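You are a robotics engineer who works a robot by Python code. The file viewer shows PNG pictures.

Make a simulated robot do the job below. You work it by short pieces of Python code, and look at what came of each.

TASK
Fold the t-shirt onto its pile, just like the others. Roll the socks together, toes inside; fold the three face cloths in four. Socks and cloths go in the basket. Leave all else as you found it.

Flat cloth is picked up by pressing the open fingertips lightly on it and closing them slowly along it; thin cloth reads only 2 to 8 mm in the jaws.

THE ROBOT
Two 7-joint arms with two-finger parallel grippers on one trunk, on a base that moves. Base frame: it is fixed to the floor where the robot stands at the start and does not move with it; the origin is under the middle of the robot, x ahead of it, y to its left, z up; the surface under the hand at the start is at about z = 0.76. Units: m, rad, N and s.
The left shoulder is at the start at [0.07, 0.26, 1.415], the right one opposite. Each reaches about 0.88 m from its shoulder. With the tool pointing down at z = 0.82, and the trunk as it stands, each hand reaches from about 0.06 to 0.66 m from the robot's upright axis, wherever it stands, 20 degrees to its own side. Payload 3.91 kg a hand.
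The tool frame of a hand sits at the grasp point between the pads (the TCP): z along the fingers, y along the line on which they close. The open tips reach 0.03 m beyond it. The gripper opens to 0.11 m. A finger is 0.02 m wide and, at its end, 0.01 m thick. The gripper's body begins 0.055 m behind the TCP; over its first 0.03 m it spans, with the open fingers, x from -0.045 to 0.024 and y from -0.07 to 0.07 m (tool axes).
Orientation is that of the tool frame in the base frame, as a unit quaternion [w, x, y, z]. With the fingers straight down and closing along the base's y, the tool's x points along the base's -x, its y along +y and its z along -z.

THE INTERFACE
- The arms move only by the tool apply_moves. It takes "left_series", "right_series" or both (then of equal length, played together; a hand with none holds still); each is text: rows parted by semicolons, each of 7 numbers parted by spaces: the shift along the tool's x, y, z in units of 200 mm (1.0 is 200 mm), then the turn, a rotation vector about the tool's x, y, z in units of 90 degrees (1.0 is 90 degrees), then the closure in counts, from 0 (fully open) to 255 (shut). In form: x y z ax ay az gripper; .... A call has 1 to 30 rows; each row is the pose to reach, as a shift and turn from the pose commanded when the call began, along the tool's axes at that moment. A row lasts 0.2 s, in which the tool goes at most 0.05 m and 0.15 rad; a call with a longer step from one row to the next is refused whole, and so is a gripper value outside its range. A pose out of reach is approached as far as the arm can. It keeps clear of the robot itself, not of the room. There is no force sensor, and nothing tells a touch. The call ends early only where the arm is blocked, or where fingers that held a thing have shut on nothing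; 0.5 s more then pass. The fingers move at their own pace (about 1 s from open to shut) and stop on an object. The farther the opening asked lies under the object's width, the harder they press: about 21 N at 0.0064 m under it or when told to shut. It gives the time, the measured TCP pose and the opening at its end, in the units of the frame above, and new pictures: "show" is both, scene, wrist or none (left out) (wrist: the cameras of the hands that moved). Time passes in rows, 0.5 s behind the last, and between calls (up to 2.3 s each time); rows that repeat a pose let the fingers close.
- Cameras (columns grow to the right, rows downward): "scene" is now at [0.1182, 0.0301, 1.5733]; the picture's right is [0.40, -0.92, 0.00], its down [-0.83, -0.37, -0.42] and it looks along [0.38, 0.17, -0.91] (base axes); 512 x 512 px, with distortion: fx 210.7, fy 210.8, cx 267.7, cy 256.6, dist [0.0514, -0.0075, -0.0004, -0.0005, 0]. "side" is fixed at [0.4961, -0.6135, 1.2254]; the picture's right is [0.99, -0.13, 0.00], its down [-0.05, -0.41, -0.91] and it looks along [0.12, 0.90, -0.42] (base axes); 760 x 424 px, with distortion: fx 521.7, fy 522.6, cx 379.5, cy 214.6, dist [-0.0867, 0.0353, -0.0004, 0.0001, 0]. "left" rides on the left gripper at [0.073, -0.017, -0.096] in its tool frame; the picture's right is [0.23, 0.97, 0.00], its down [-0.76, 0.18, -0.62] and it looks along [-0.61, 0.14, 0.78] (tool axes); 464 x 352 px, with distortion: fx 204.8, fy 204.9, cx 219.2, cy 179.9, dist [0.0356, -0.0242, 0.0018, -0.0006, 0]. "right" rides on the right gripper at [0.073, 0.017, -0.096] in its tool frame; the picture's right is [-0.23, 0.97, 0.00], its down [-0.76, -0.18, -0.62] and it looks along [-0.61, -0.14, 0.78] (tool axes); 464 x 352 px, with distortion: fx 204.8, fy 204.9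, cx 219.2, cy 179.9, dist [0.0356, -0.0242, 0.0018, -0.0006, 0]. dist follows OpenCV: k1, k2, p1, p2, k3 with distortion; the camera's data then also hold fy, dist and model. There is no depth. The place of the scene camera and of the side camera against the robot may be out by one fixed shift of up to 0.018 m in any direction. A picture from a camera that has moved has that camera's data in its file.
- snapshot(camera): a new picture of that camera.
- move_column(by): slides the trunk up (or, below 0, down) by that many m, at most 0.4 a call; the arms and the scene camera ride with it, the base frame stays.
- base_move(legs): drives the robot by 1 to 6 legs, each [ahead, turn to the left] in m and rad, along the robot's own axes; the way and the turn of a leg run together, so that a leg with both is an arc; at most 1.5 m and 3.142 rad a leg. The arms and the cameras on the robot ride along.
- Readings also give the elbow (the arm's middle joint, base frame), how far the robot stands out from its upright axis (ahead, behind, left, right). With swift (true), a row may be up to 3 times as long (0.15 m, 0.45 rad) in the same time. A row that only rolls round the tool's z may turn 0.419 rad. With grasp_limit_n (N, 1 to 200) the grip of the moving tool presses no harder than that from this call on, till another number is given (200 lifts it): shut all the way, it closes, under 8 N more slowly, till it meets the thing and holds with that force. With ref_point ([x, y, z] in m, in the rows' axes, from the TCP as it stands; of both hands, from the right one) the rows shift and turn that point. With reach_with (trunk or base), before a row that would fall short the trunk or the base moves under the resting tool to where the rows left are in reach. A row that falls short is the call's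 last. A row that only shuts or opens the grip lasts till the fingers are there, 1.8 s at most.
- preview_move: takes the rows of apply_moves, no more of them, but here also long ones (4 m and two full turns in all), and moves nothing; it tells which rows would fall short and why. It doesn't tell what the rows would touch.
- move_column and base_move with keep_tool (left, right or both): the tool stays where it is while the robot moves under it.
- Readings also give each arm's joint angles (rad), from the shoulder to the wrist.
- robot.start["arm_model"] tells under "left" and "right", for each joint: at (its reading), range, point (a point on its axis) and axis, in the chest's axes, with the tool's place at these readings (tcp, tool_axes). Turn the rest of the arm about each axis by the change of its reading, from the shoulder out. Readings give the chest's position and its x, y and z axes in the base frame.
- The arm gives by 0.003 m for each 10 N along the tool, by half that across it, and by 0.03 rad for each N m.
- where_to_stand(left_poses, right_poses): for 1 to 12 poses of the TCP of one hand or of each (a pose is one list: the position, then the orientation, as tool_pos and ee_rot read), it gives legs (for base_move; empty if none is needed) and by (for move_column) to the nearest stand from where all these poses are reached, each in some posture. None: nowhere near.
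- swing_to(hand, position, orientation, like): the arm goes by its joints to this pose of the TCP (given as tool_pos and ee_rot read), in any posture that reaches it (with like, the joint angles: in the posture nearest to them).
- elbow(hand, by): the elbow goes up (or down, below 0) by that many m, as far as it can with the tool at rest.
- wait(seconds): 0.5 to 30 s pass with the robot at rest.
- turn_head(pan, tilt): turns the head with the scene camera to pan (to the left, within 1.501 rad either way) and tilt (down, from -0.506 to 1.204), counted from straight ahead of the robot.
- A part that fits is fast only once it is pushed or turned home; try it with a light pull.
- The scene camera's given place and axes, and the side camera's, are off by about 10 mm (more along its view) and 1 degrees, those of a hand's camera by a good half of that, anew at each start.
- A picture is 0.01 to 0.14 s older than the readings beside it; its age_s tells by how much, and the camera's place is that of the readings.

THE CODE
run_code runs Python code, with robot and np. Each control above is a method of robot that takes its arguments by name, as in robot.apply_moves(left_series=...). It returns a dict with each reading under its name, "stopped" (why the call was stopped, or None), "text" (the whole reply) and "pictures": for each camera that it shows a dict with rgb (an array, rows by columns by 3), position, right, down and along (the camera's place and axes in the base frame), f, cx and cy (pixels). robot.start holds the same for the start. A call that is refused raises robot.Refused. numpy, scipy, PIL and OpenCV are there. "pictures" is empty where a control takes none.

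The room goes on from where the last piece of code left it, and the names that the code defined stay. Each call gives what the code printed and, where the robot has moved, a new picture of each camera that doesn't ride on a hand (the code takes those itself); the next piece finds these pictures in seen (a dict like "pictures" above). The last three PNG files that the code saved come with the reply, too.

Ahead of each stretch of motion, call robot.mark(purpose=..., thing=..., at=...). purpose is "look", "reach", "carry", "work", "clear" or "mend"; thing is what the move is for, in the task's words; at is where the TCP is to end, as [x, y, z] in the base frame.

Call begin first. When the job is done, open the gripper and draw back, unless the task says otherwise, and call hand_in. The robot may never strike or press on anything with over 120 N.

Request:
begin()

```text
The code runs in /workdir/runs/start0.
t: 0.0
left_tool_pos: [0.4578, 0.3678, 0.8886]
left_ee_rot: [0.0, -0.001, 1.0, 0.0]
left_opening: 0.11
left_joint angles: [0.162, 0.035, 0.297, 1.607, -0.075, -1.773, -0.223]
left_elbow: [0.16, 0.282, 1.047]
right_tool_pos: [0.5444, -0.0994, 1.0025]
right_ee_rot: [0.0, -0.001, 1.0, 0.001]
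right_opening: 0.11
right_joint angles: [0.468, -0.147, -0.302, 1.499, 0.028, -1.986, 0.309]
right_elbow: [0.265, -0.196, 1.096]
trunk travel left (down, up): [-0.925, 0.015]
robot x, y, heading: [-0.0014, 0.0004, 0.0]
stands out: [0.59, 0.28, 0.44, 0.32]
chest position: [0.0002, 0.0001, 1.4152]
chest axes: [[1.0, 0.0, -0.0001], [0.0, 1.0, -0.0001], [0.0001, 0.0001, 1.0]]
head pan, tilt: [0.415, 1.138]
at 0 s; pictures: scene, side
```

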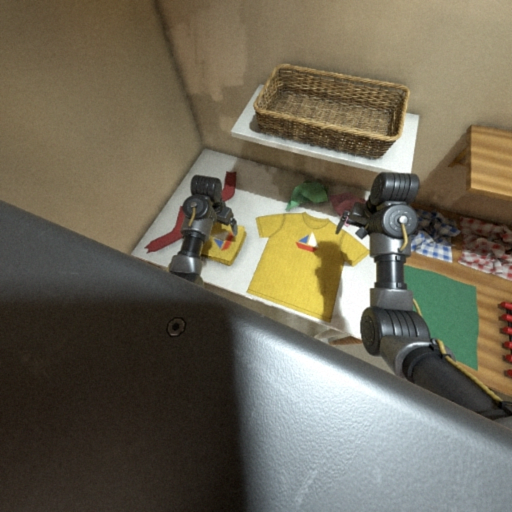

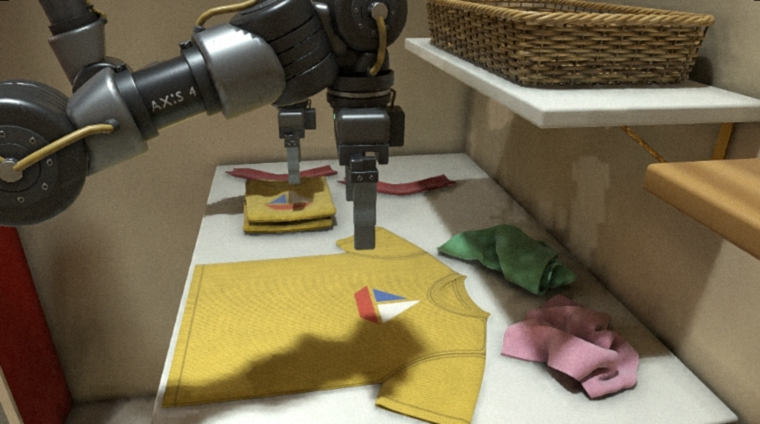

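```python
import cv2, json, os
from PIL import Image
print(robot.start.keys())
print({k:v for k,v in robot.start.items() if k not in ('pictures','text')})
P={}
for c in ['scene','side','left','right']:
    r=robot.snapshot(camera=c)
    P[c]=r['pictures'][c]
    print(c,{k:v for k,v in P[c].items() if k!='rgb'})
def save(p,name,scale=2,crop=None):
    im=p['rgb'] if isinstance(p,dict) else p
    if crop is not None:
        x0,y0,x1,y1=crop; im=im[y0:y1,x0:x1]
    im=cv2.resize(im,None,fx=scale,fy=scale,interpolation=cv2.INTER_CUBIC)
    Image.fromarray(im).save(name)
save(P['scene'],'a.png',3,(110,40,512,400))
save(P['left'],'b.png',2)
save(P['right'],'c.png',2)
```

```text
dict_keys(['stopped', 'text', 't', 'left_tool_pos', 'left_ee_rot', 'left_opening', 'left_joint angles', 'left_elbow', 'right_tool_pos', 'right_ee_rot', 'right_opening', 'right_joint angles', 'right_elbow', 'trunk travel left (down, up)', 'robot x, y, heading', 'stands out', 'chest position', 'chest axes', 'head pan, tilt', 'pictures', 'arm_model'])
{'stopped': None, 't': 0.0, 'left_tool_pos': [0.4578, 0.3678, 0.8886], 'left_ee_rot': [0.0, -0.001, 1.0, 0.0], 'left_opening': 0.11, 'left_joint angles': [0.162, 0.035, 0.297, 1.607, -0.075, -1.773, -0.223], 'left_elbow': [0.16, 0.282, 1.047], 'right_tool_pos': [0.5444, -0.0994, 1.0025], 'right_ee_rot': [0.0, -0.001, 1.0, 0.001], 'right_opening': 0.11, 'right_joint angles': [0.468, -0.147, -0.302, 1.499, 0.028, -1.986, 0.309], 'right_elbow': [0.265, -0.196, 1.096], 'trunk travel left (down, up)': [-0.925, 0.015], 'robot x, y, heading': [-0.0014, 0.0004, 0.0], 'stands out': [0.59, 0.28, 0.44, 0.32], 'chest position': [0.0002, 0.0001, 1.4152], 'chest axes': [[1.0, 0.0, -0.0001], [0.0, 1.0, -0.0001], [0.0001, 0.0001, 1.0]], 'head pan, tilt': [0.415, 1.138],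 'arm_model': {'left': {'at': [0.16249, 0.03421, 0.29601, 1.60692, -0.07505, -1.77308, -0.22305], 'range': [[-1.15192, 2.96706], [-0.40143, 2.56563], [-2.56563, 2.56563], [0.03491, 2.51327], [-1.46608, 1.46608], [-2.00713, 2.00713], [-3.00197, 3.00197]], 'point': [[0.0698, 0.1877, 0.0001], [0.0698, 0.26, 0.0001], [0.0882, 0.2639, -0.1118], [0.1603, 0.282, -0.368], [0.3835, 0.3507, -0.3519], [0.4576, 0.3676, -0.3363], [0.4576, 0.3676, -0.3913]], 'axis': [[0.0, -1.0, -0.0001], [0.9868, 0.0, 0.1619], [-0.1619, -0.0343, 0.9862], [0.2932, -0.956, 0.0149], [-0.1958, -0.0448, 0.9796], [0.2222, -0.975, -0.0002], [0.0001, -0.0002, 1.0]], 'slides': [False, False, False, False, False, False, False], 'tcp': [0.4575, 0.3676, -0.5263], 'tool_axes': [[-1.0, -0.0009, 0.0001], [-0.0009, 1.0, 0.0002], [-0.0001, 0.0002, -1.0]]}, 'right': {'at': [0.46757, -0.14626, -0.30264, 1.49941, 0.0274, -1.98653, 0.30892], 'range': [[-1.15192, 2.96706], [-0.40143, 2.56563], [-2.56563, 2.56563], [0.03491, 2.51327], [-1.46608, 1.46608], [-2.00713, 2.00713], [-3.00197, 3.00197]], 'point': [[0.0698, -0.1879, 0.0001], [0.0698, -0.2603, 0.0001], [0.1204, -0.2437, -0.1002], [0.2644, -0.1959, -0.3195], [0.4764, -0.1214, -0.2539], [0.5439, -0.0998, -0.2225], [0.544, -0.0998, -0.2775]], 'axis': [[0.0, -1.0, -0.0001], [-0.8926, 0.0, -0.4509], [0.4461, 0.1459, -0.883], [0.3288, -0.9444, 0.0101], [0.3856, 0.1245, -0.9142], [0.305, -0.9524, -0.0011], [0.0011, 0.0015, -1.0]], 'slides': [False, False, False, False, False, False, False], 'tcp': [0.5441, -0.0996, -0.4125], 'tool_axes': [[-1.0, -0.001, -0.0011], [-0.001, 1.0, 0.0015], [0.0011, 0.0015, -1.0]]}}}
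scene {'position': array([0.1182, 0.0301, 1.5733]), 'right': array([ 0.4031, -0.9151,  0.    ]), 'down': array([-0.831 , -0.3661, -0.4188]), 'along': array([ 0.3833,  0.1688, -0.9081]), 'f': 210.7, 'cx': 267.7, 'cy': 256.6, 'fy': 210.8, 'dist': array([ 0.0514, -0.0075, -0.0004, -0.0005,  0.    ]), 'model': 'radial', 'age_s': 0.015}
side {'position': array([ 0.4961, -0.6135,  1.2254]), 'right': array([ 0.9919, -0.1268,  0.    ]), 'down': array([-0.0528, -0.4133, -0.9091]), 'along': array([ 0.1153,  0.9017, -0.4166]), 'f': 521.7, 'cx': 379.5, 'cy': 214.6, 'fy': 522.6, 'dist': array([-0.0867,  0.0353, -0.0004,  0.0001,  0.    ]), 'model': 'radial', 'age_s': 0.077}
left {'position': array([0.385 , 0.3507, 0.9842]), 'right': array([-0.2258,  0.9741,  0.001 ]), 'down': array([0.7626, 0.1762, 0.6224]), 'along': array([ 0.6062,  0.1413, -0.7827]), 'f': 204.8, 'cx': 219.2, 'cy': 179.9, 'fy': 204.9, 'dist': array([ 0.0356, -0.0242,  0.0018, -0.0006,  0.    ]), 'model': 'radial', 'age_s': 0.03}
right {'position': array([ 0.4726, -0.0831,  1.0977]), 'right': array([0.2284, 0.9736, 0.0018]), 'down': array([ 0.7615, -0.1798,  0.6227]), 'along': array([ 0.6065, -0.1408, -0.7825]), 'f': 204.8, 'cx': 219.2, 'cy': 179.9, 'fy': 204.9, 'dist': array([ 0.0356, -0.0242,  0.0018, -0.0006,  0.    ]), 'model': 'radial', 'age_s': 0.044}
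at 0 s; pictures: a.png, b.png, c.png
```

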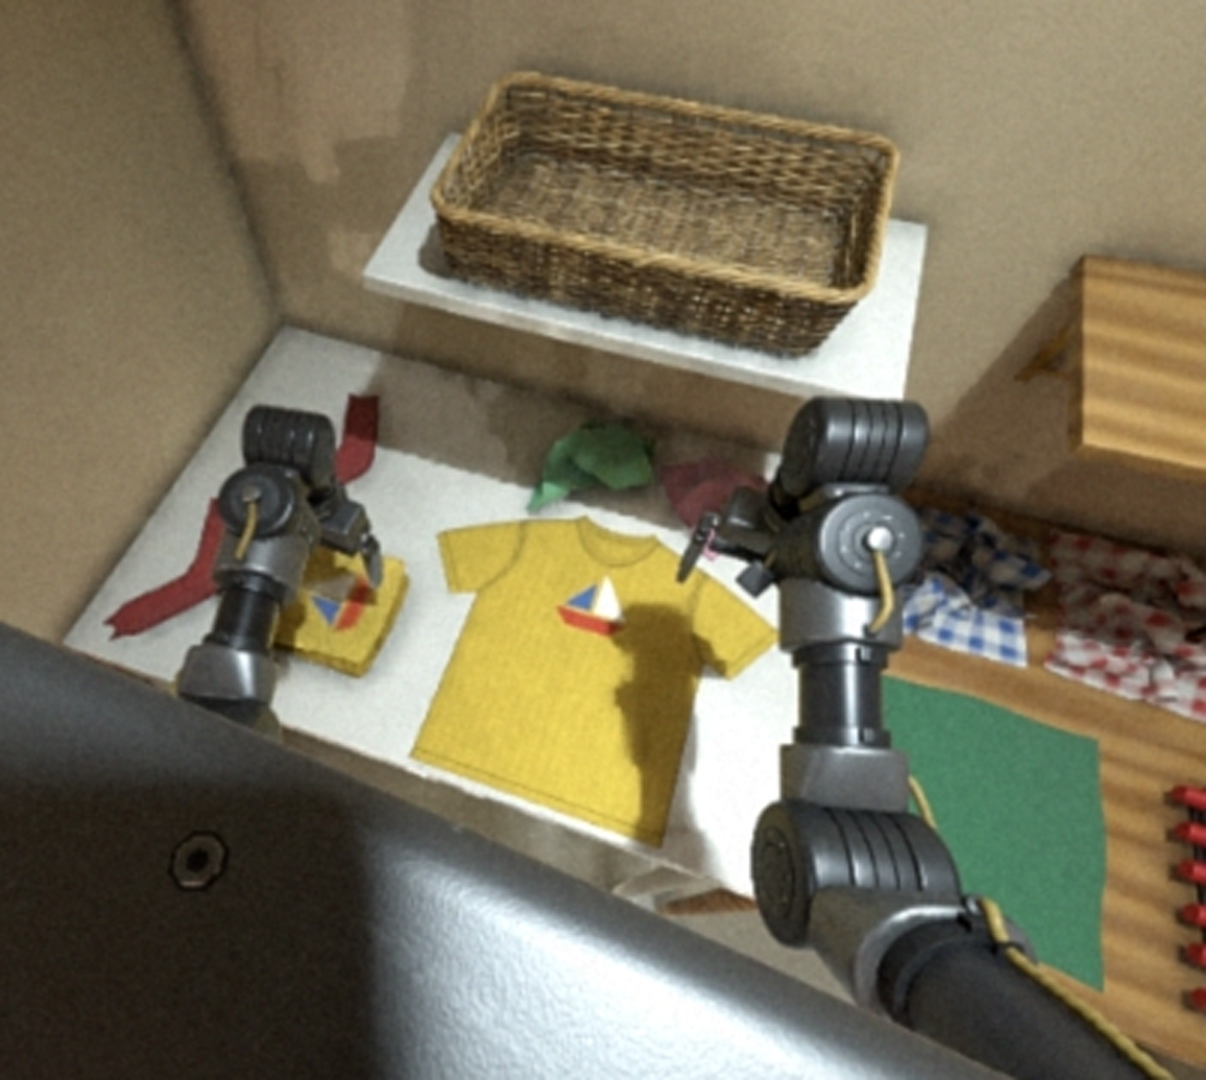

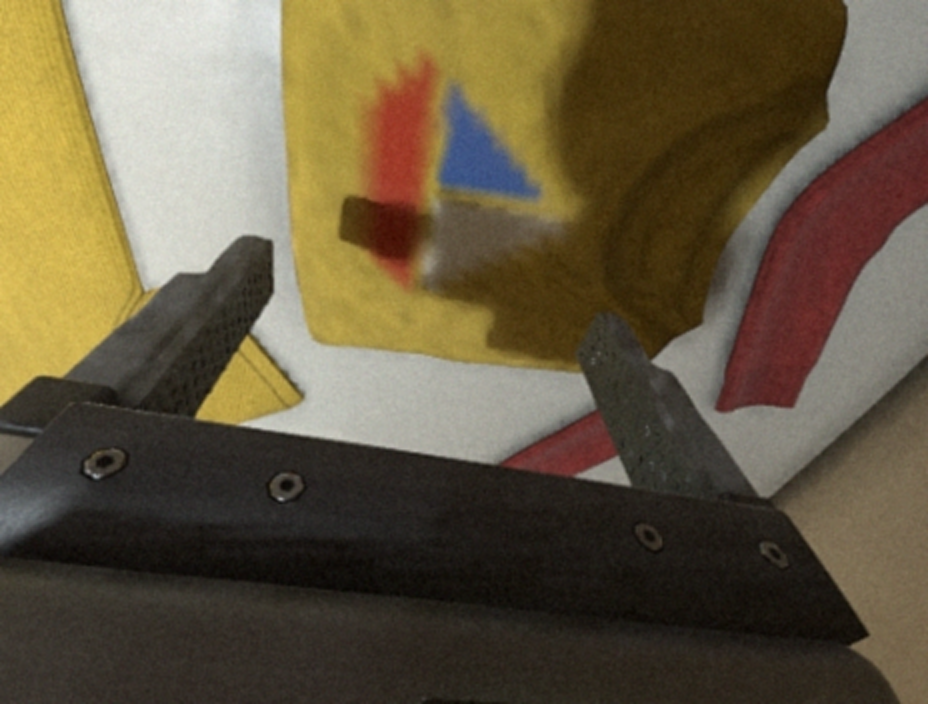

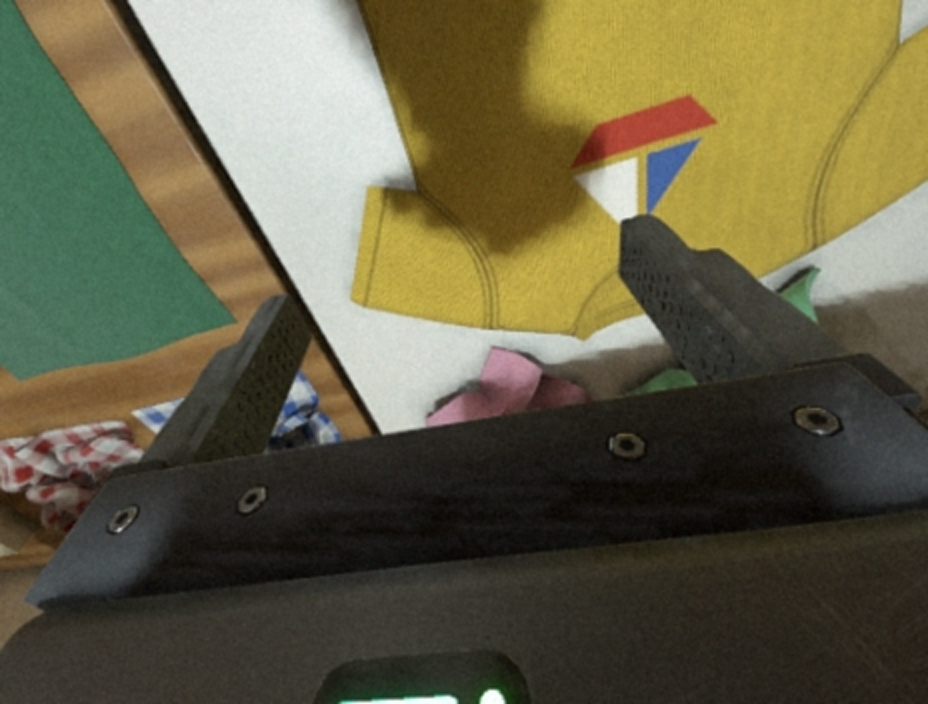

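```python
def Kmat(p): return np.array([[p['f'],0,p['cx']],[0,p.get('fy',p['f']),p['cy']],[0,0,1.]])
def Rm(p): return np.array([p['right'],p['down'],p['along']],float)
def proj(p,X):
    X=np.asarray(X,float).reshape(-1,3)
    c=(X-p['position'])@Rm(p).T
    z=np.maximum(c[:,2],1e-6)
    x=c[:,0]/z;y=c[:,1]/z
    k1,k2,p1,p2,k3=p['dist']
    r2=x*x+y*y
    rad=1+k1*r2+k2*r2*r2+k3*r2**3
    xd=x*rad+2*p1*x*y+p2*(r2+2*x*x); yd=y*rad+p1*(r2+2*y*y)+2*p2*x*y
    u=p['f']*xd+p['cx']; v=p.get('fy',p['f'])*yd+p['cy']
    bad=(c[:,2]<0.01)|(r2>3.2)
    u[bad]=-1000;v[bad]=-1000
    return np.stack([u,v],1)
def ray(p,u,v):
    n=cv2.undistortPointsIter(np.array([[[u,v]]],float),Kmat(p),np.array(p['dist'],float),None,None,(3,100,1e-9))[0,0]
    d=Rm(p).T@np.array([n[0],n[1],1.]); return d/np.linalg.norm(d)
def hit(p,u,v,z=0.76):
    d=ray(p,u,v); t=(z-p['position'][2])/d[2]; return p['position']+t*d
def tri(*obs):
    A=np.zeros((3,3));b=np.zeros(3)
    for p,u,v in obs:
        d=ray(p,u,v);M=np.eye(3)-np.outer(d,d);A+=M;b+=M@p['position']
    X=np.linalg.solve(A,b)
    return X,[np.round(proj(p,X)[0]-[u,v],1) for p,u,v in obs]
def ortho(p,name=None,z=0.76,xr=(0.25,0.95),yr=(-0.45,0.75),res=0.001,grid=0.05,pts=None,gain=1.0):
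    xs=np.arange(xr[1],xr[0],-res); ys=np.arange(yr[1],yr[0],-res)
    YY,XX=np.meshgrid(ys,xs)
    uv=proj(p,np.stack([XX.ravel(),YY.ravel(),np.full(XX.size,z)],1)).astype(np.float32)
    im=cv2.remap(p['rgb'],uv[:,0].reshape(XX.shape),uv[:,1].reshape(XX.shape),cv2.INTER_CUBIC)
    if gain!=1.0: im=(255*(im/255.)**(1/gain)).astype(np.uint8)
    im=np.ascontiguousarray(im)
    if grid:
        ov=im.copy()
        for x in np.arange(np.ceil(xr[0]/grid-1e-6)*grid,xr[1],grid):
            r=int(round((xr[1]-x)/res)); cv2.line(ov,(0,r),(im.shape[1],r),(0,255,255),1)
        for y in np.arange(np.ceil(yr[0]/grid-1e-6)*grid,yr[1],grid):
            c=int(round((yr[1]-y)/res)); cv2.line(ov,(c,0),(c,im.shape[0]),(0,255,255),1)
        im=cv2.addWeighted(im,0.75,ov,0.25,0)
        for x in np.arange(np.ceil(xr[0]/grid-1e-6)*grid,xr[1],grid):
            r=int(round((xr[1]-x)/res)); cv2.putText(im,'%.2f'%x,(2,r-2),0,0.4,(0,255,255),1)
        for y in np.arange(np.ceil(yr[0]/grid-1e-6)*grid,yr[1],grid):
            c=int(round((yr[1]-y)/res)); cv2.putText(im,'%.2f'%y,(c+2,12),0,0.4,(0,255,255),1)
    if pts is not None:
        for q in pts: cv2.circle(im,(int(round((yr[1]-q[1])/res)),int(round((xr[1]-q[0])/res))),4,(255,0,255),1)
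    if name: Image.fromarray(im).save(name)
    return im
ortho(P['scene'],'a.png',yr=(-0.6,0.8))
ortho(P['side'],'b.png',yr=(-0.6,0.8))
save(P['side'],'c.png',4,(190,140,480,270))
```

```text
at 0 s; pictures: a.png, b.png, c.png
```

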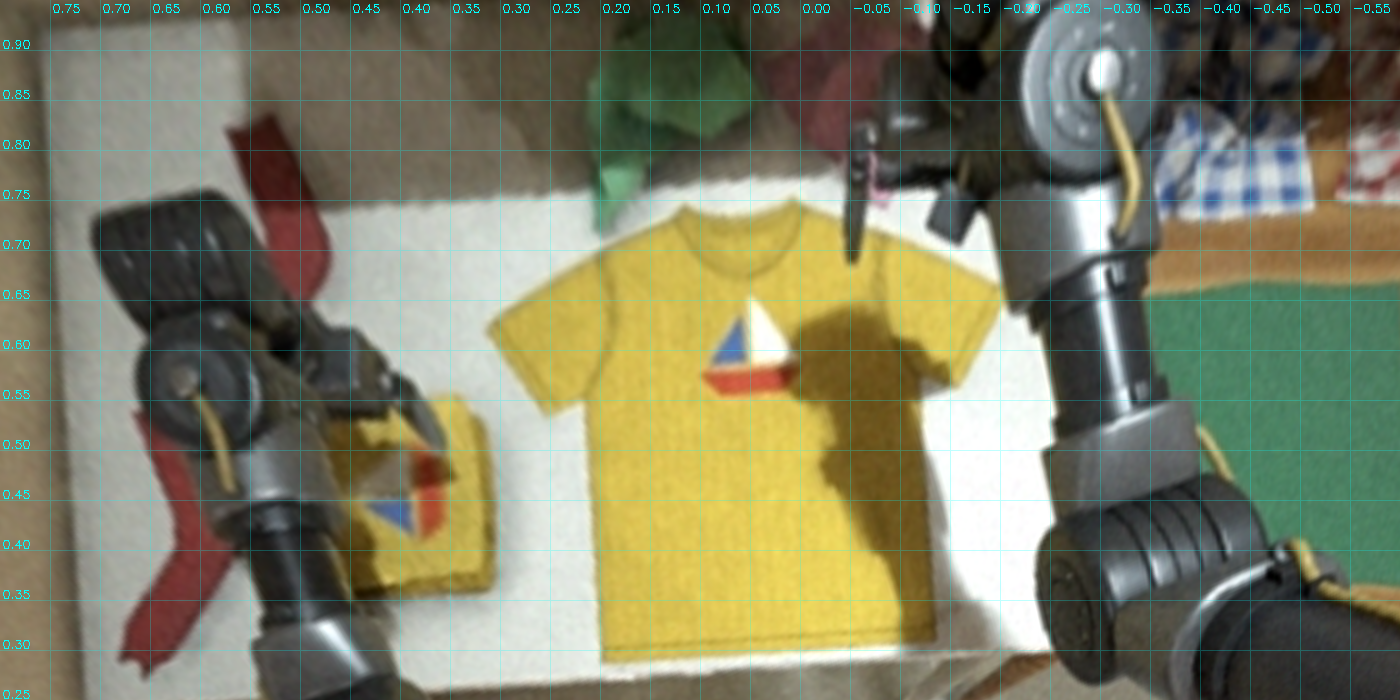

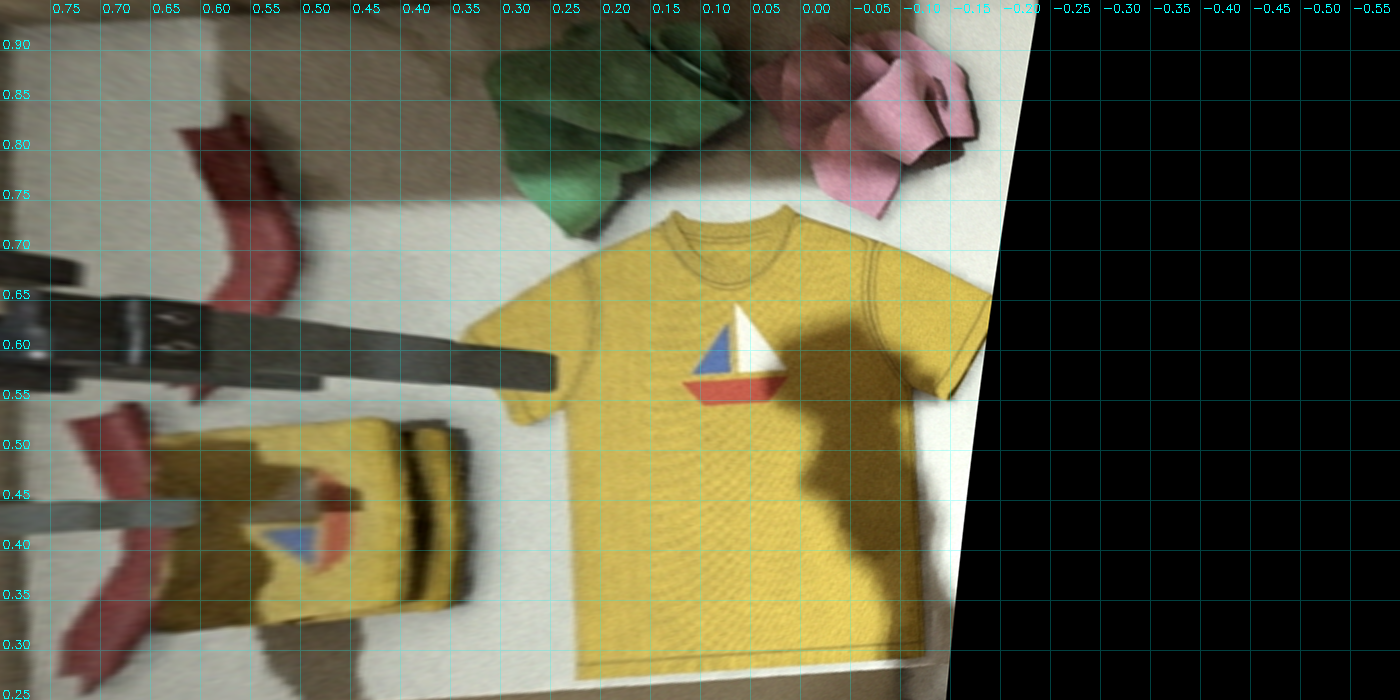

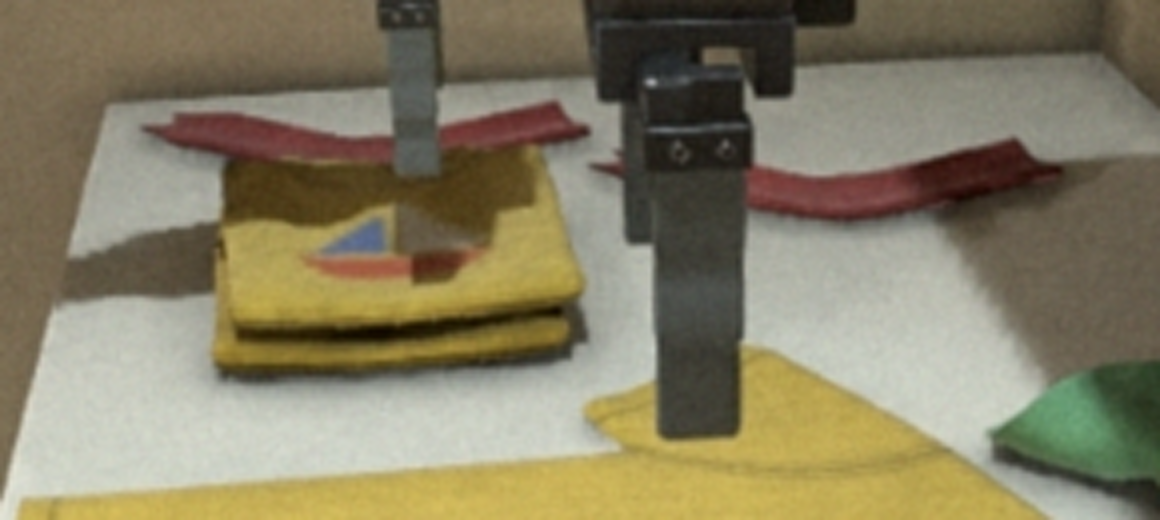

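```python
def avg(cam,n=6):
    ps=[robot.snapshot(camera=cam)['pictures'][cam] for i in range(n)]
    p=dict(ps[-1]); p['rgb']=np.mean([q['rgb'].astype(float) for q in ps],0).round().astype(np.uint8); return p
def gam(im,g): return (255*(im/255.)**(1/g)).astype(np.uint8)
for c in P: P[c]=avg(c)
save(gam(P['side']['rgb'],1.5),'a.png',5,(425,205,665,410))
save(gam(P['scene']['rgb'],1.5),'b.png',8,(270,160,400,240))
ortho(P['left'],'c.png',z=0.80,xr=(0.3,0.7),yr=(0.15,0.7),res=0.0006,gain=1.4)
```

```text
at 0 s; pictures: a.png, b.png, c.png
```

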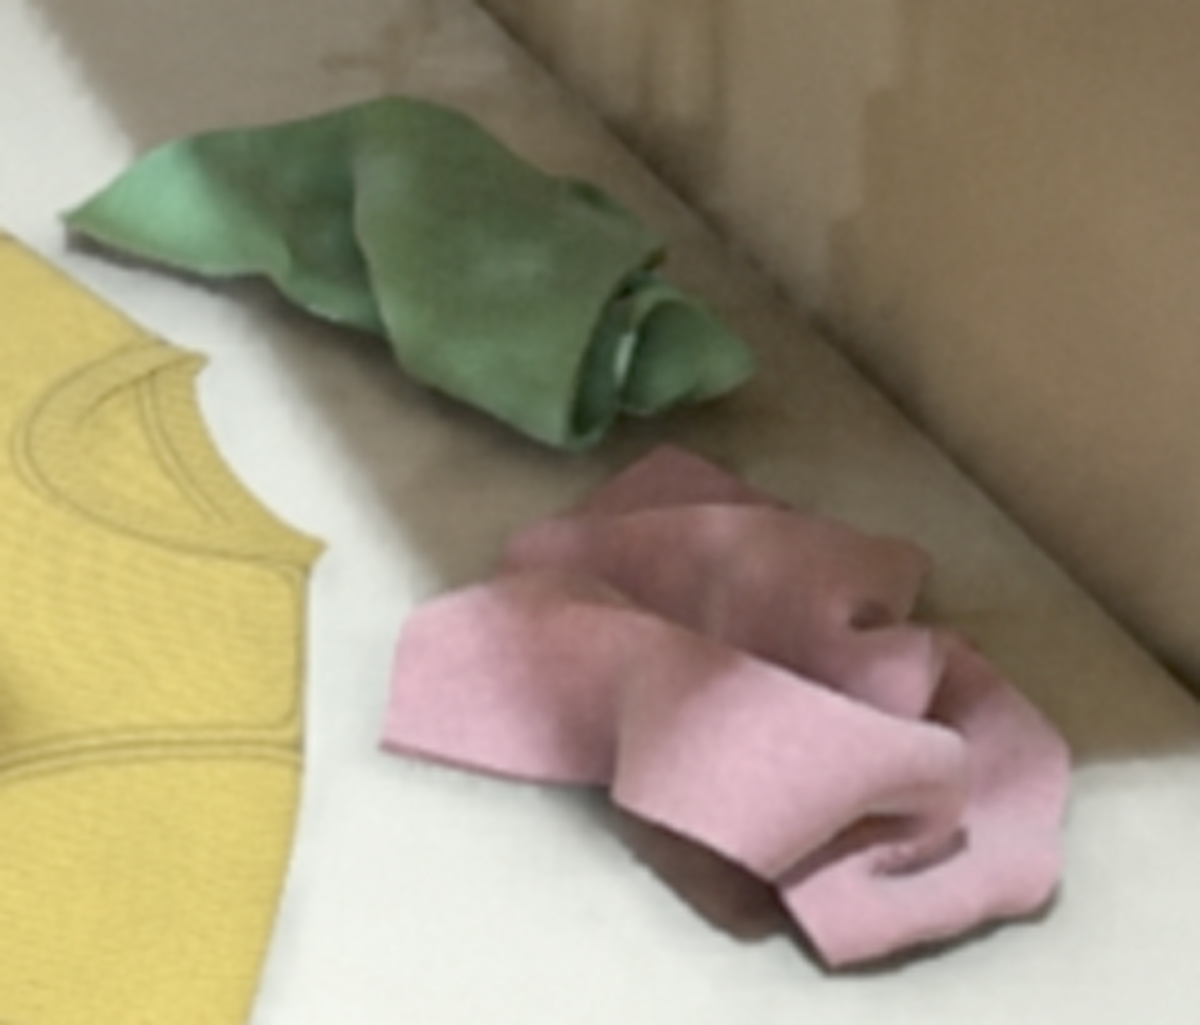

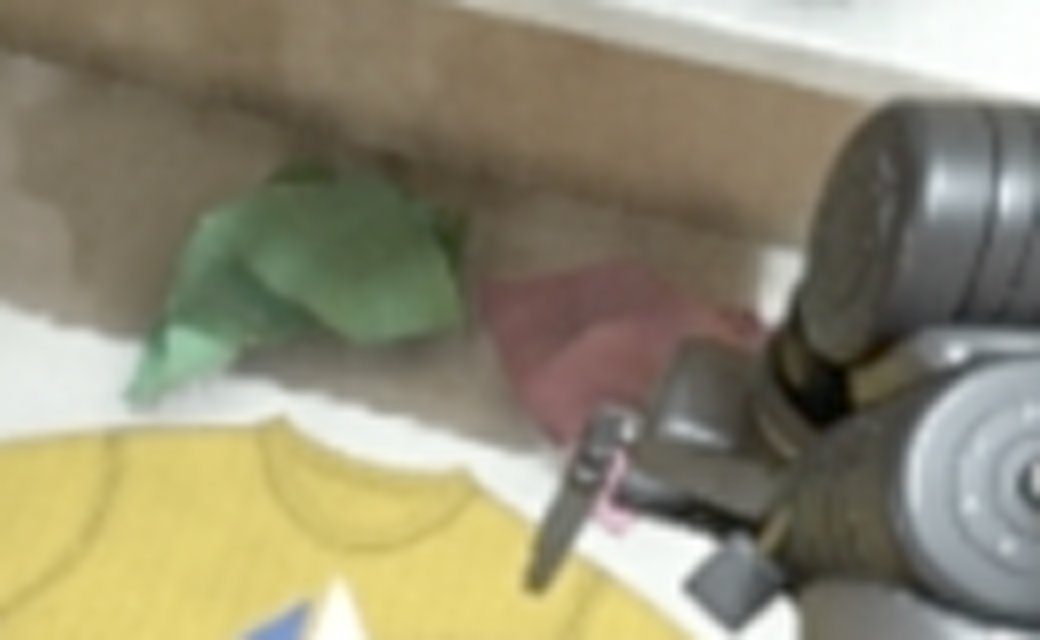

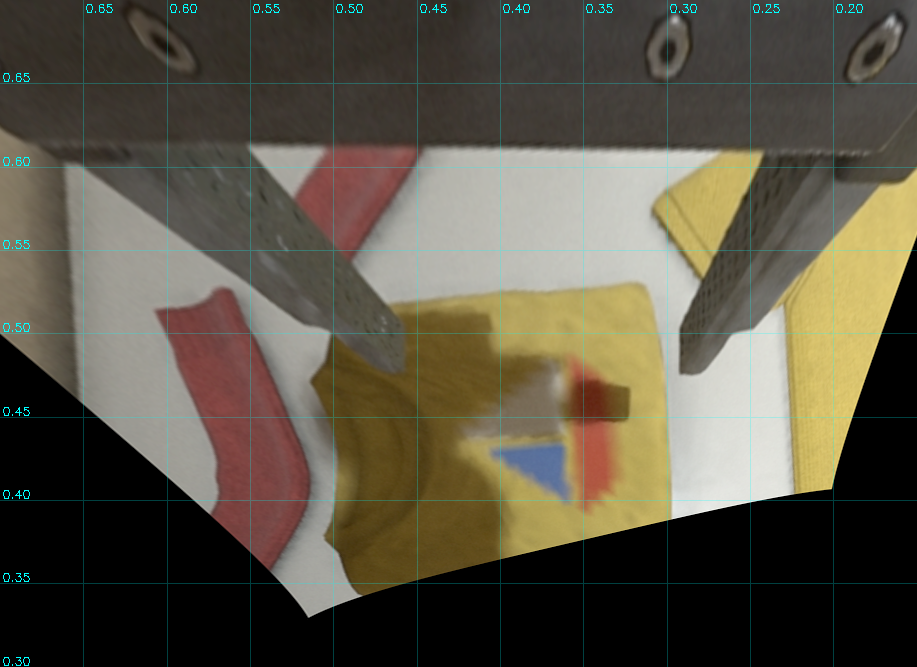

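```python
robot.mark(purpose="look",thing="the three face cloths",at=[0.5444,-0.0994,1.0025])
r=robot.turn_head(pan=-0.6,tilt=0.85)
print(r['text'])
S1=avg('scene')
save(gam(S1['rgb'],1.2),'a.png',2.5)
ortho(S1,'b.png',xr=(0.1,1.1),yr=(-1.3,0.3),res=0.0012)
```

```text
t: 1.7
left_tool_pos: [0.4578, 0.3678, 0.8886]
left_ee_rot: [0.0, -0.001, 1.0, 0.0]
left_opening: 0.11
left_joint angles: [0.162, 0.035, 0.297, 1.607, -0.075, -1.773, -0.223]
left_elbow: [0.16, 0.282, 1.047]
right_tool_pos: [0.5444, -0.0994, 1.0025]
right_ee_rot: [0.0, -0.001, 1.0, 0.001]
right_opening: 0.11
right_joint angles: [0.468, -0.147, -0.302, 1.499, 0.028, -1.986, 0.309]
right_elbow: [0.265, -0.196, 1.096]
trunk travel left (down, up): [-0.925, 0.015]
robot x, y, heading: [-0.0014, 0.0004, 0.0]
stands out: [0.59, 0.28, 0.44, 0.32]
chest position: [0.0002, 0.0001, 1.4152]
chest axes: [[1.0, 0.0, -0.0002], [0.0, 1.0, -0.0001], [0.0002, 0.0001, 1.0]]
head pan, tilt: [-0.602, 0.85]
at 2 s; pictures: scene, side, a.png, b.png
```

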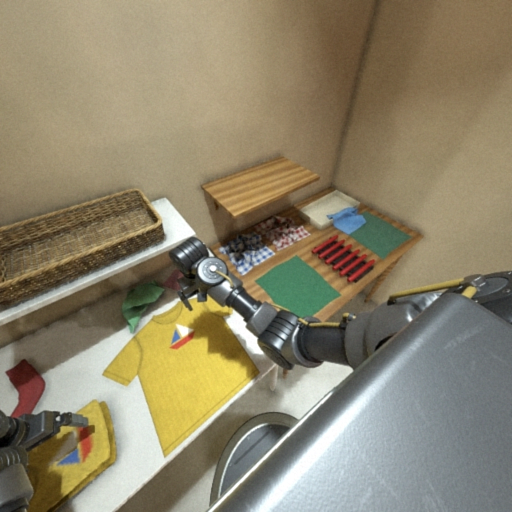

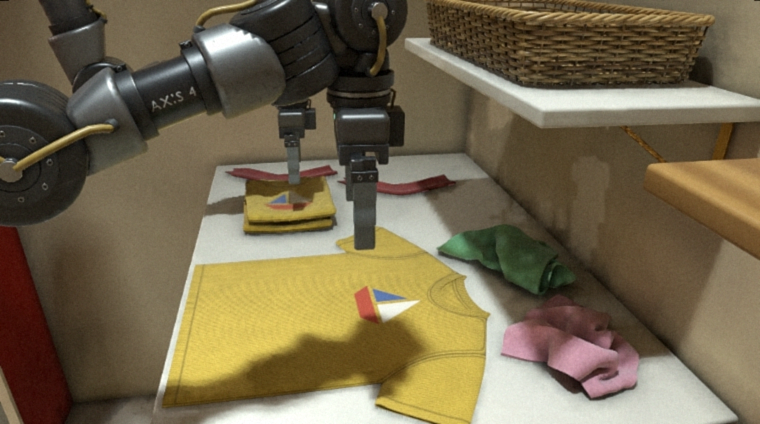

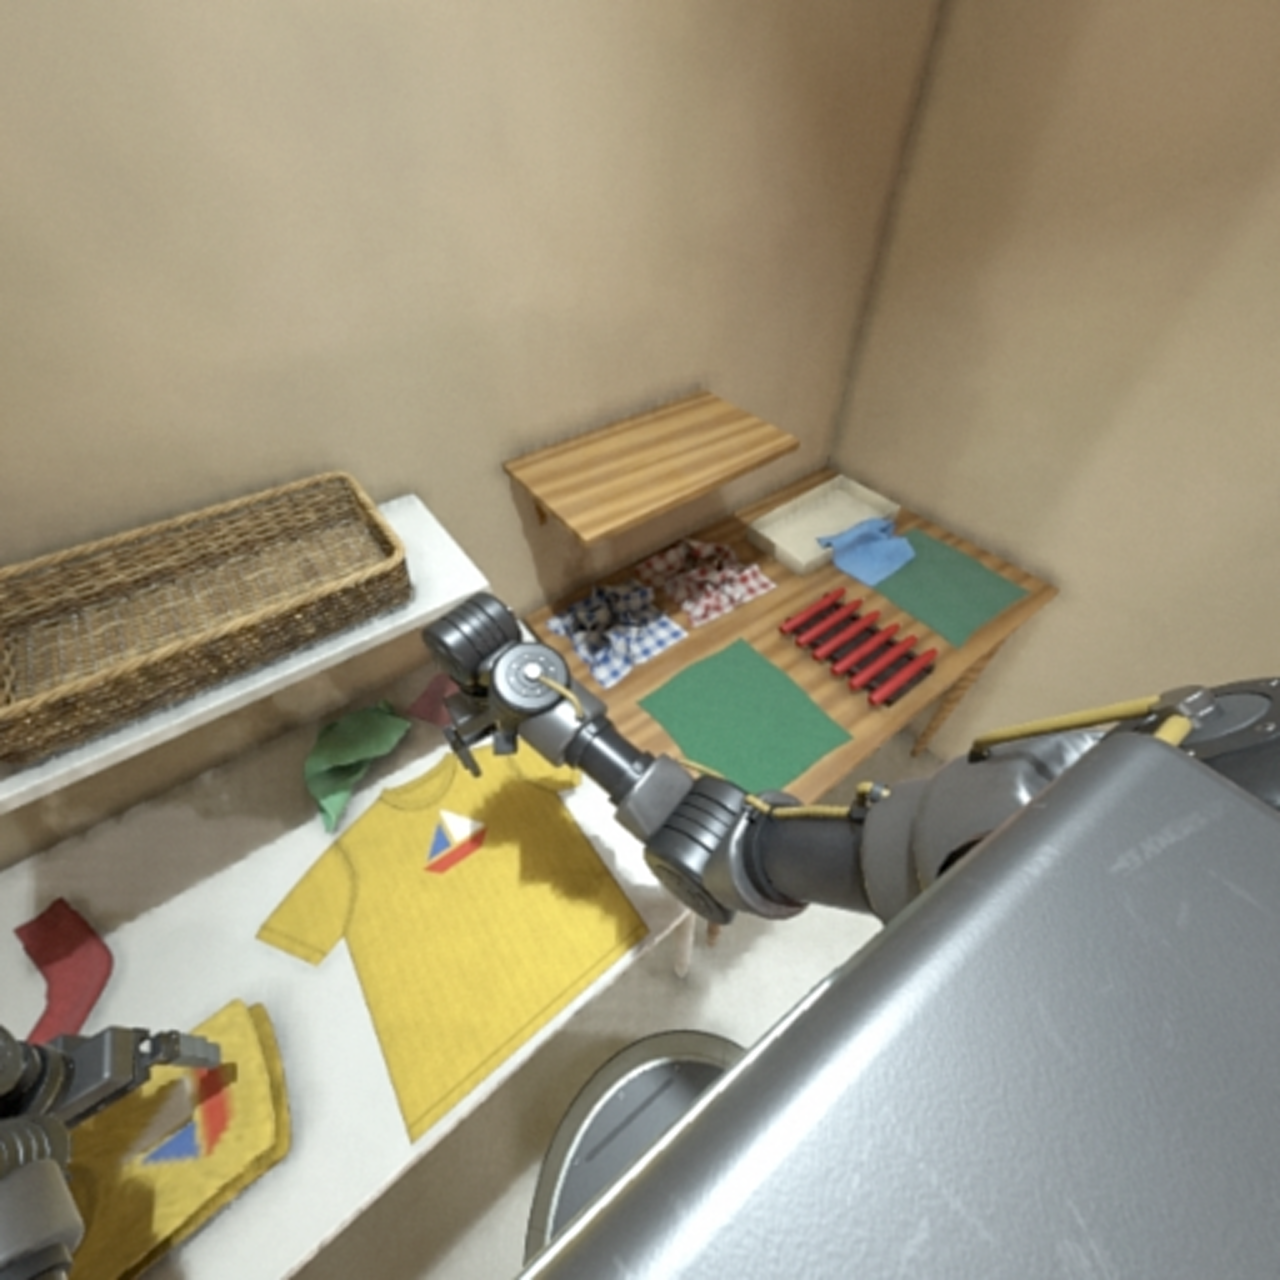

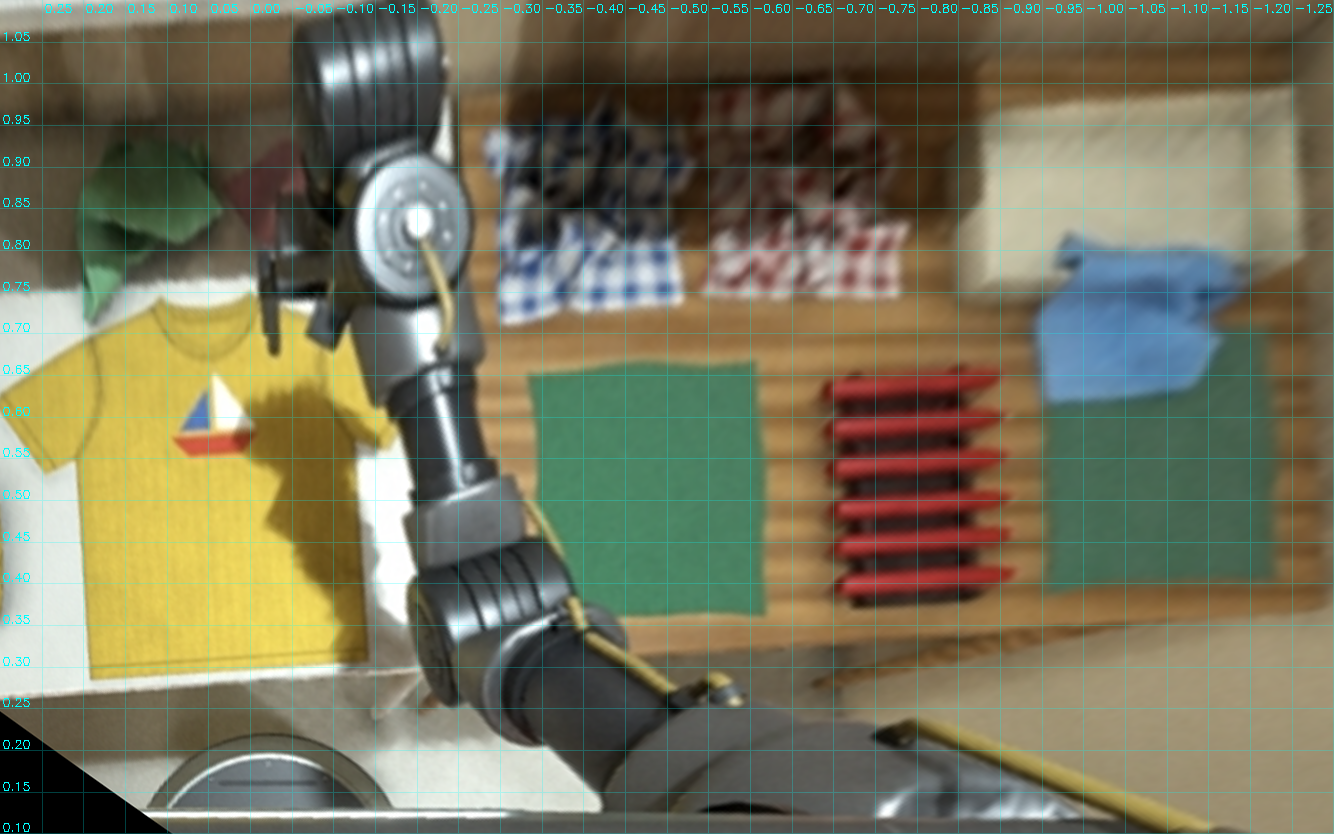

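```python
S1=avg('scene',12)
save(gam(S1['rgb'],1.1),'a.png',8,(285,175,430,290))
save(gam(P['side']['rgb'],1.2),'b.png',3,(380,0,760,240))
save(gam(P['scene']['rgb'],1.2),'c.png',5,(215,50,440,190))
```

```text
at 2 s; pictures: a.png, b.png, c.png
```

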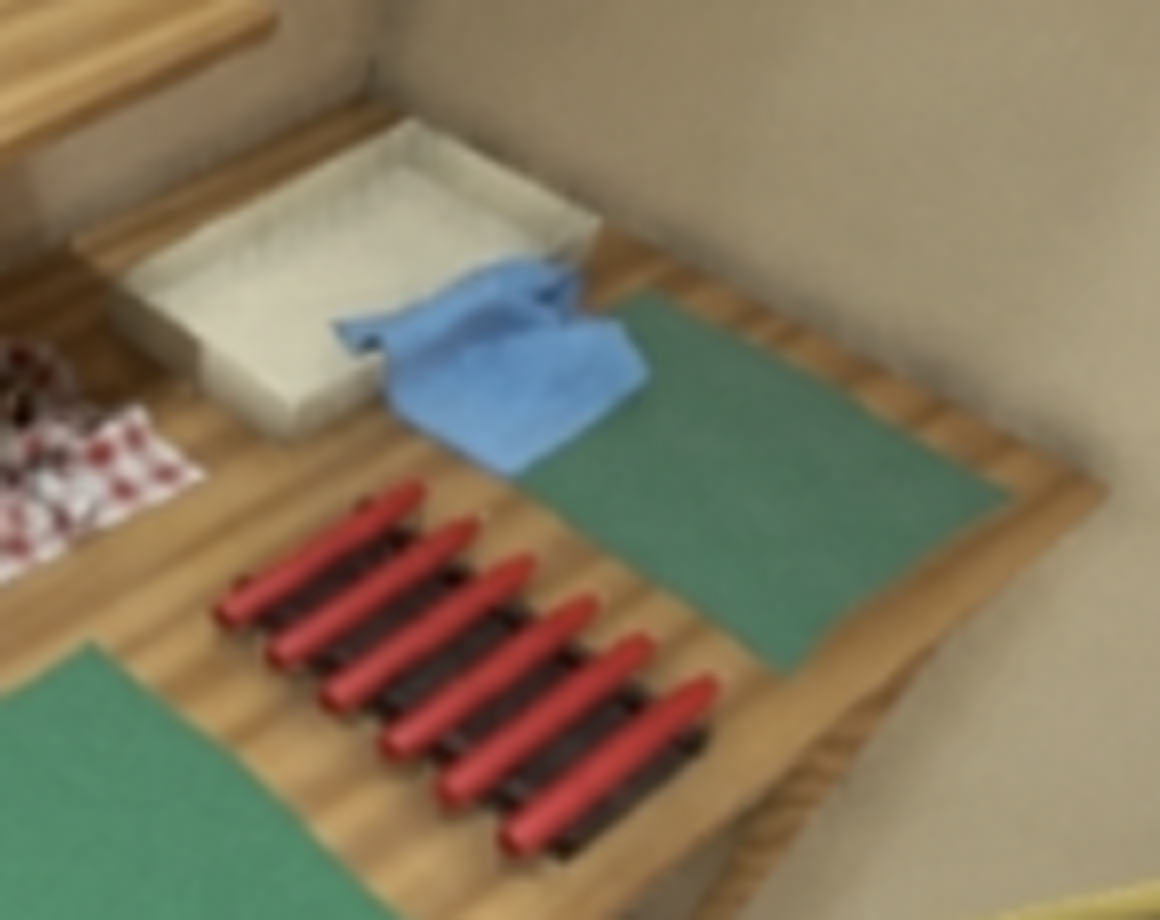

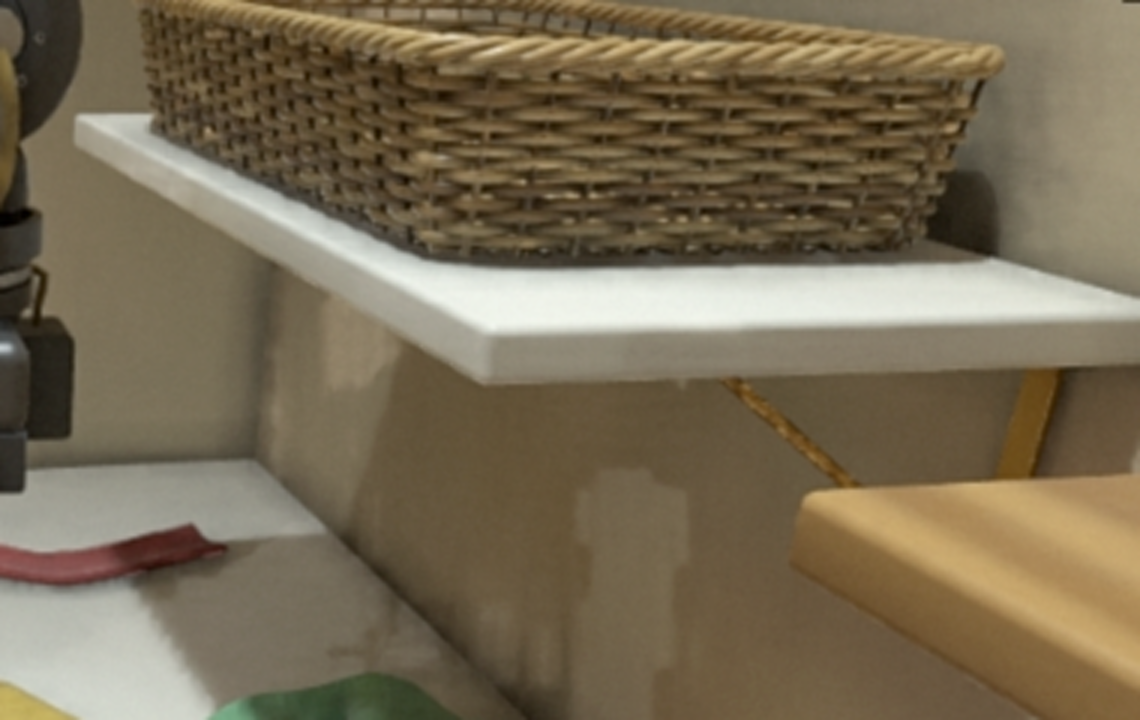

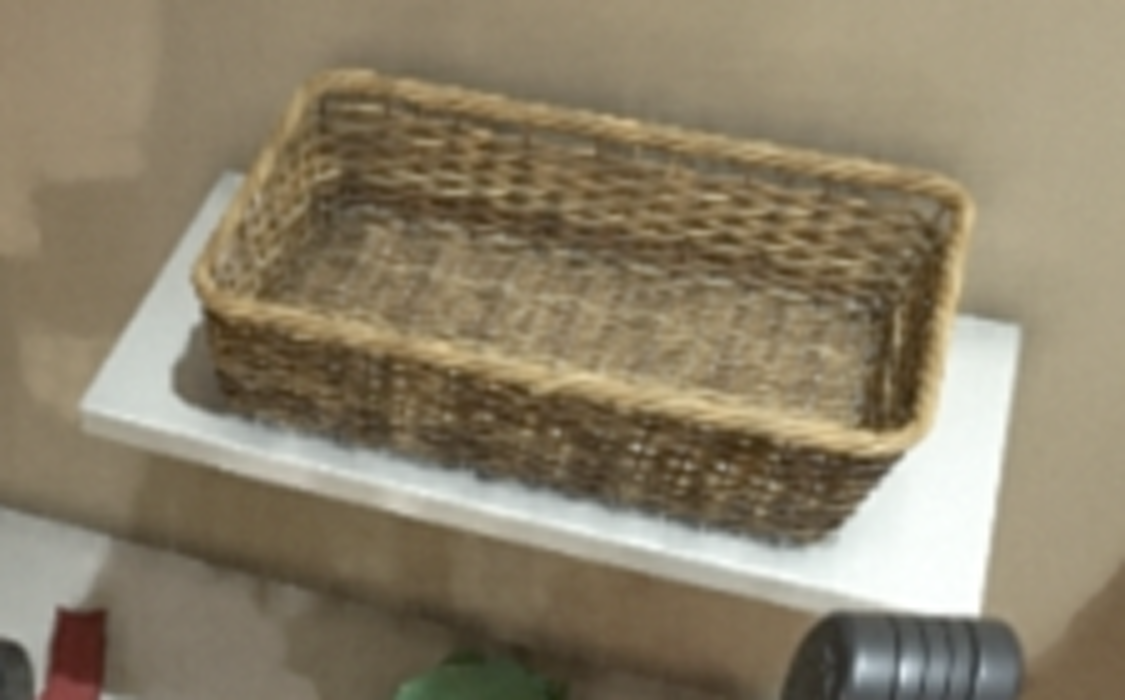

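```python
import time
from scipy.spatial.transform import Rotation as Rot
def q2R(q): return Rot.from_quat([q[1],q[2],q[3],q[0]]).as_matrix()
def R2q(R):
    q=Rot.from_matrix(R).as_quat(); return [q[3],q[0],q[1],q[2]]
ST=r
def fingerpts(st,h):
    p=np.array(st[h+'_tool_pos']);R=q2R(st[h+'_ee_rot']);o=st[h+'_opening']/2
    L=[[x,s*(o+t),0.03] for s in(-1,1) for t in (0,0.01) for x in(-0.01,0.01)]
    return p+np.array(L)@R.T
def overlay(p,X,name,scale,crop=None,g=1.3,lab=True):
    im=gam(p['rgb'],g)
    x0,y0,x1,y1=crop if crop else (0,0,im.shape[1],im.shape[0])
    im=cv2.resize(im[y0:y1,x0:x1],None,fx=scale,fy=scale,interpolation=cv2.INTER_CUBIC)
    if X is not None:
      for i,(u,v) in enumerate(proj(p,X)):
        c=(int(round((u-x0+.5)*scale-.5)),int(round((v-y0+.5)*scale-.5)))
        cv2.circle(im,c,3,(0,255,255),1)
        if lab: cv2.putText(im,str(i),(c[0]+4,c[1]-4),0,0.4,(0,255,255),1)
    if name: Image.fromarray(im).save(name)
    return im
a=overlay(P['left'],fingerpts(ST,'left'),None,5,(100,100,340,210),1.6)
b=overlay(P['right'],fingerpts(ST,'right'),None,5,(110,90,350,200),1.6)
Image.fromarray(np.vstack([a,b])).save('a.png')
F=np.vstack([fingerpts(ST,'left'),fingerpts(ST,'right')])
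overlay(P['side'],F,'b.png',7,(270,150,400,265))
overlay(P['scene'],F,'c.png',7,(200,190,380,260))
```

```text
at 2 s; pictures: a.png, b.png, c.png
```

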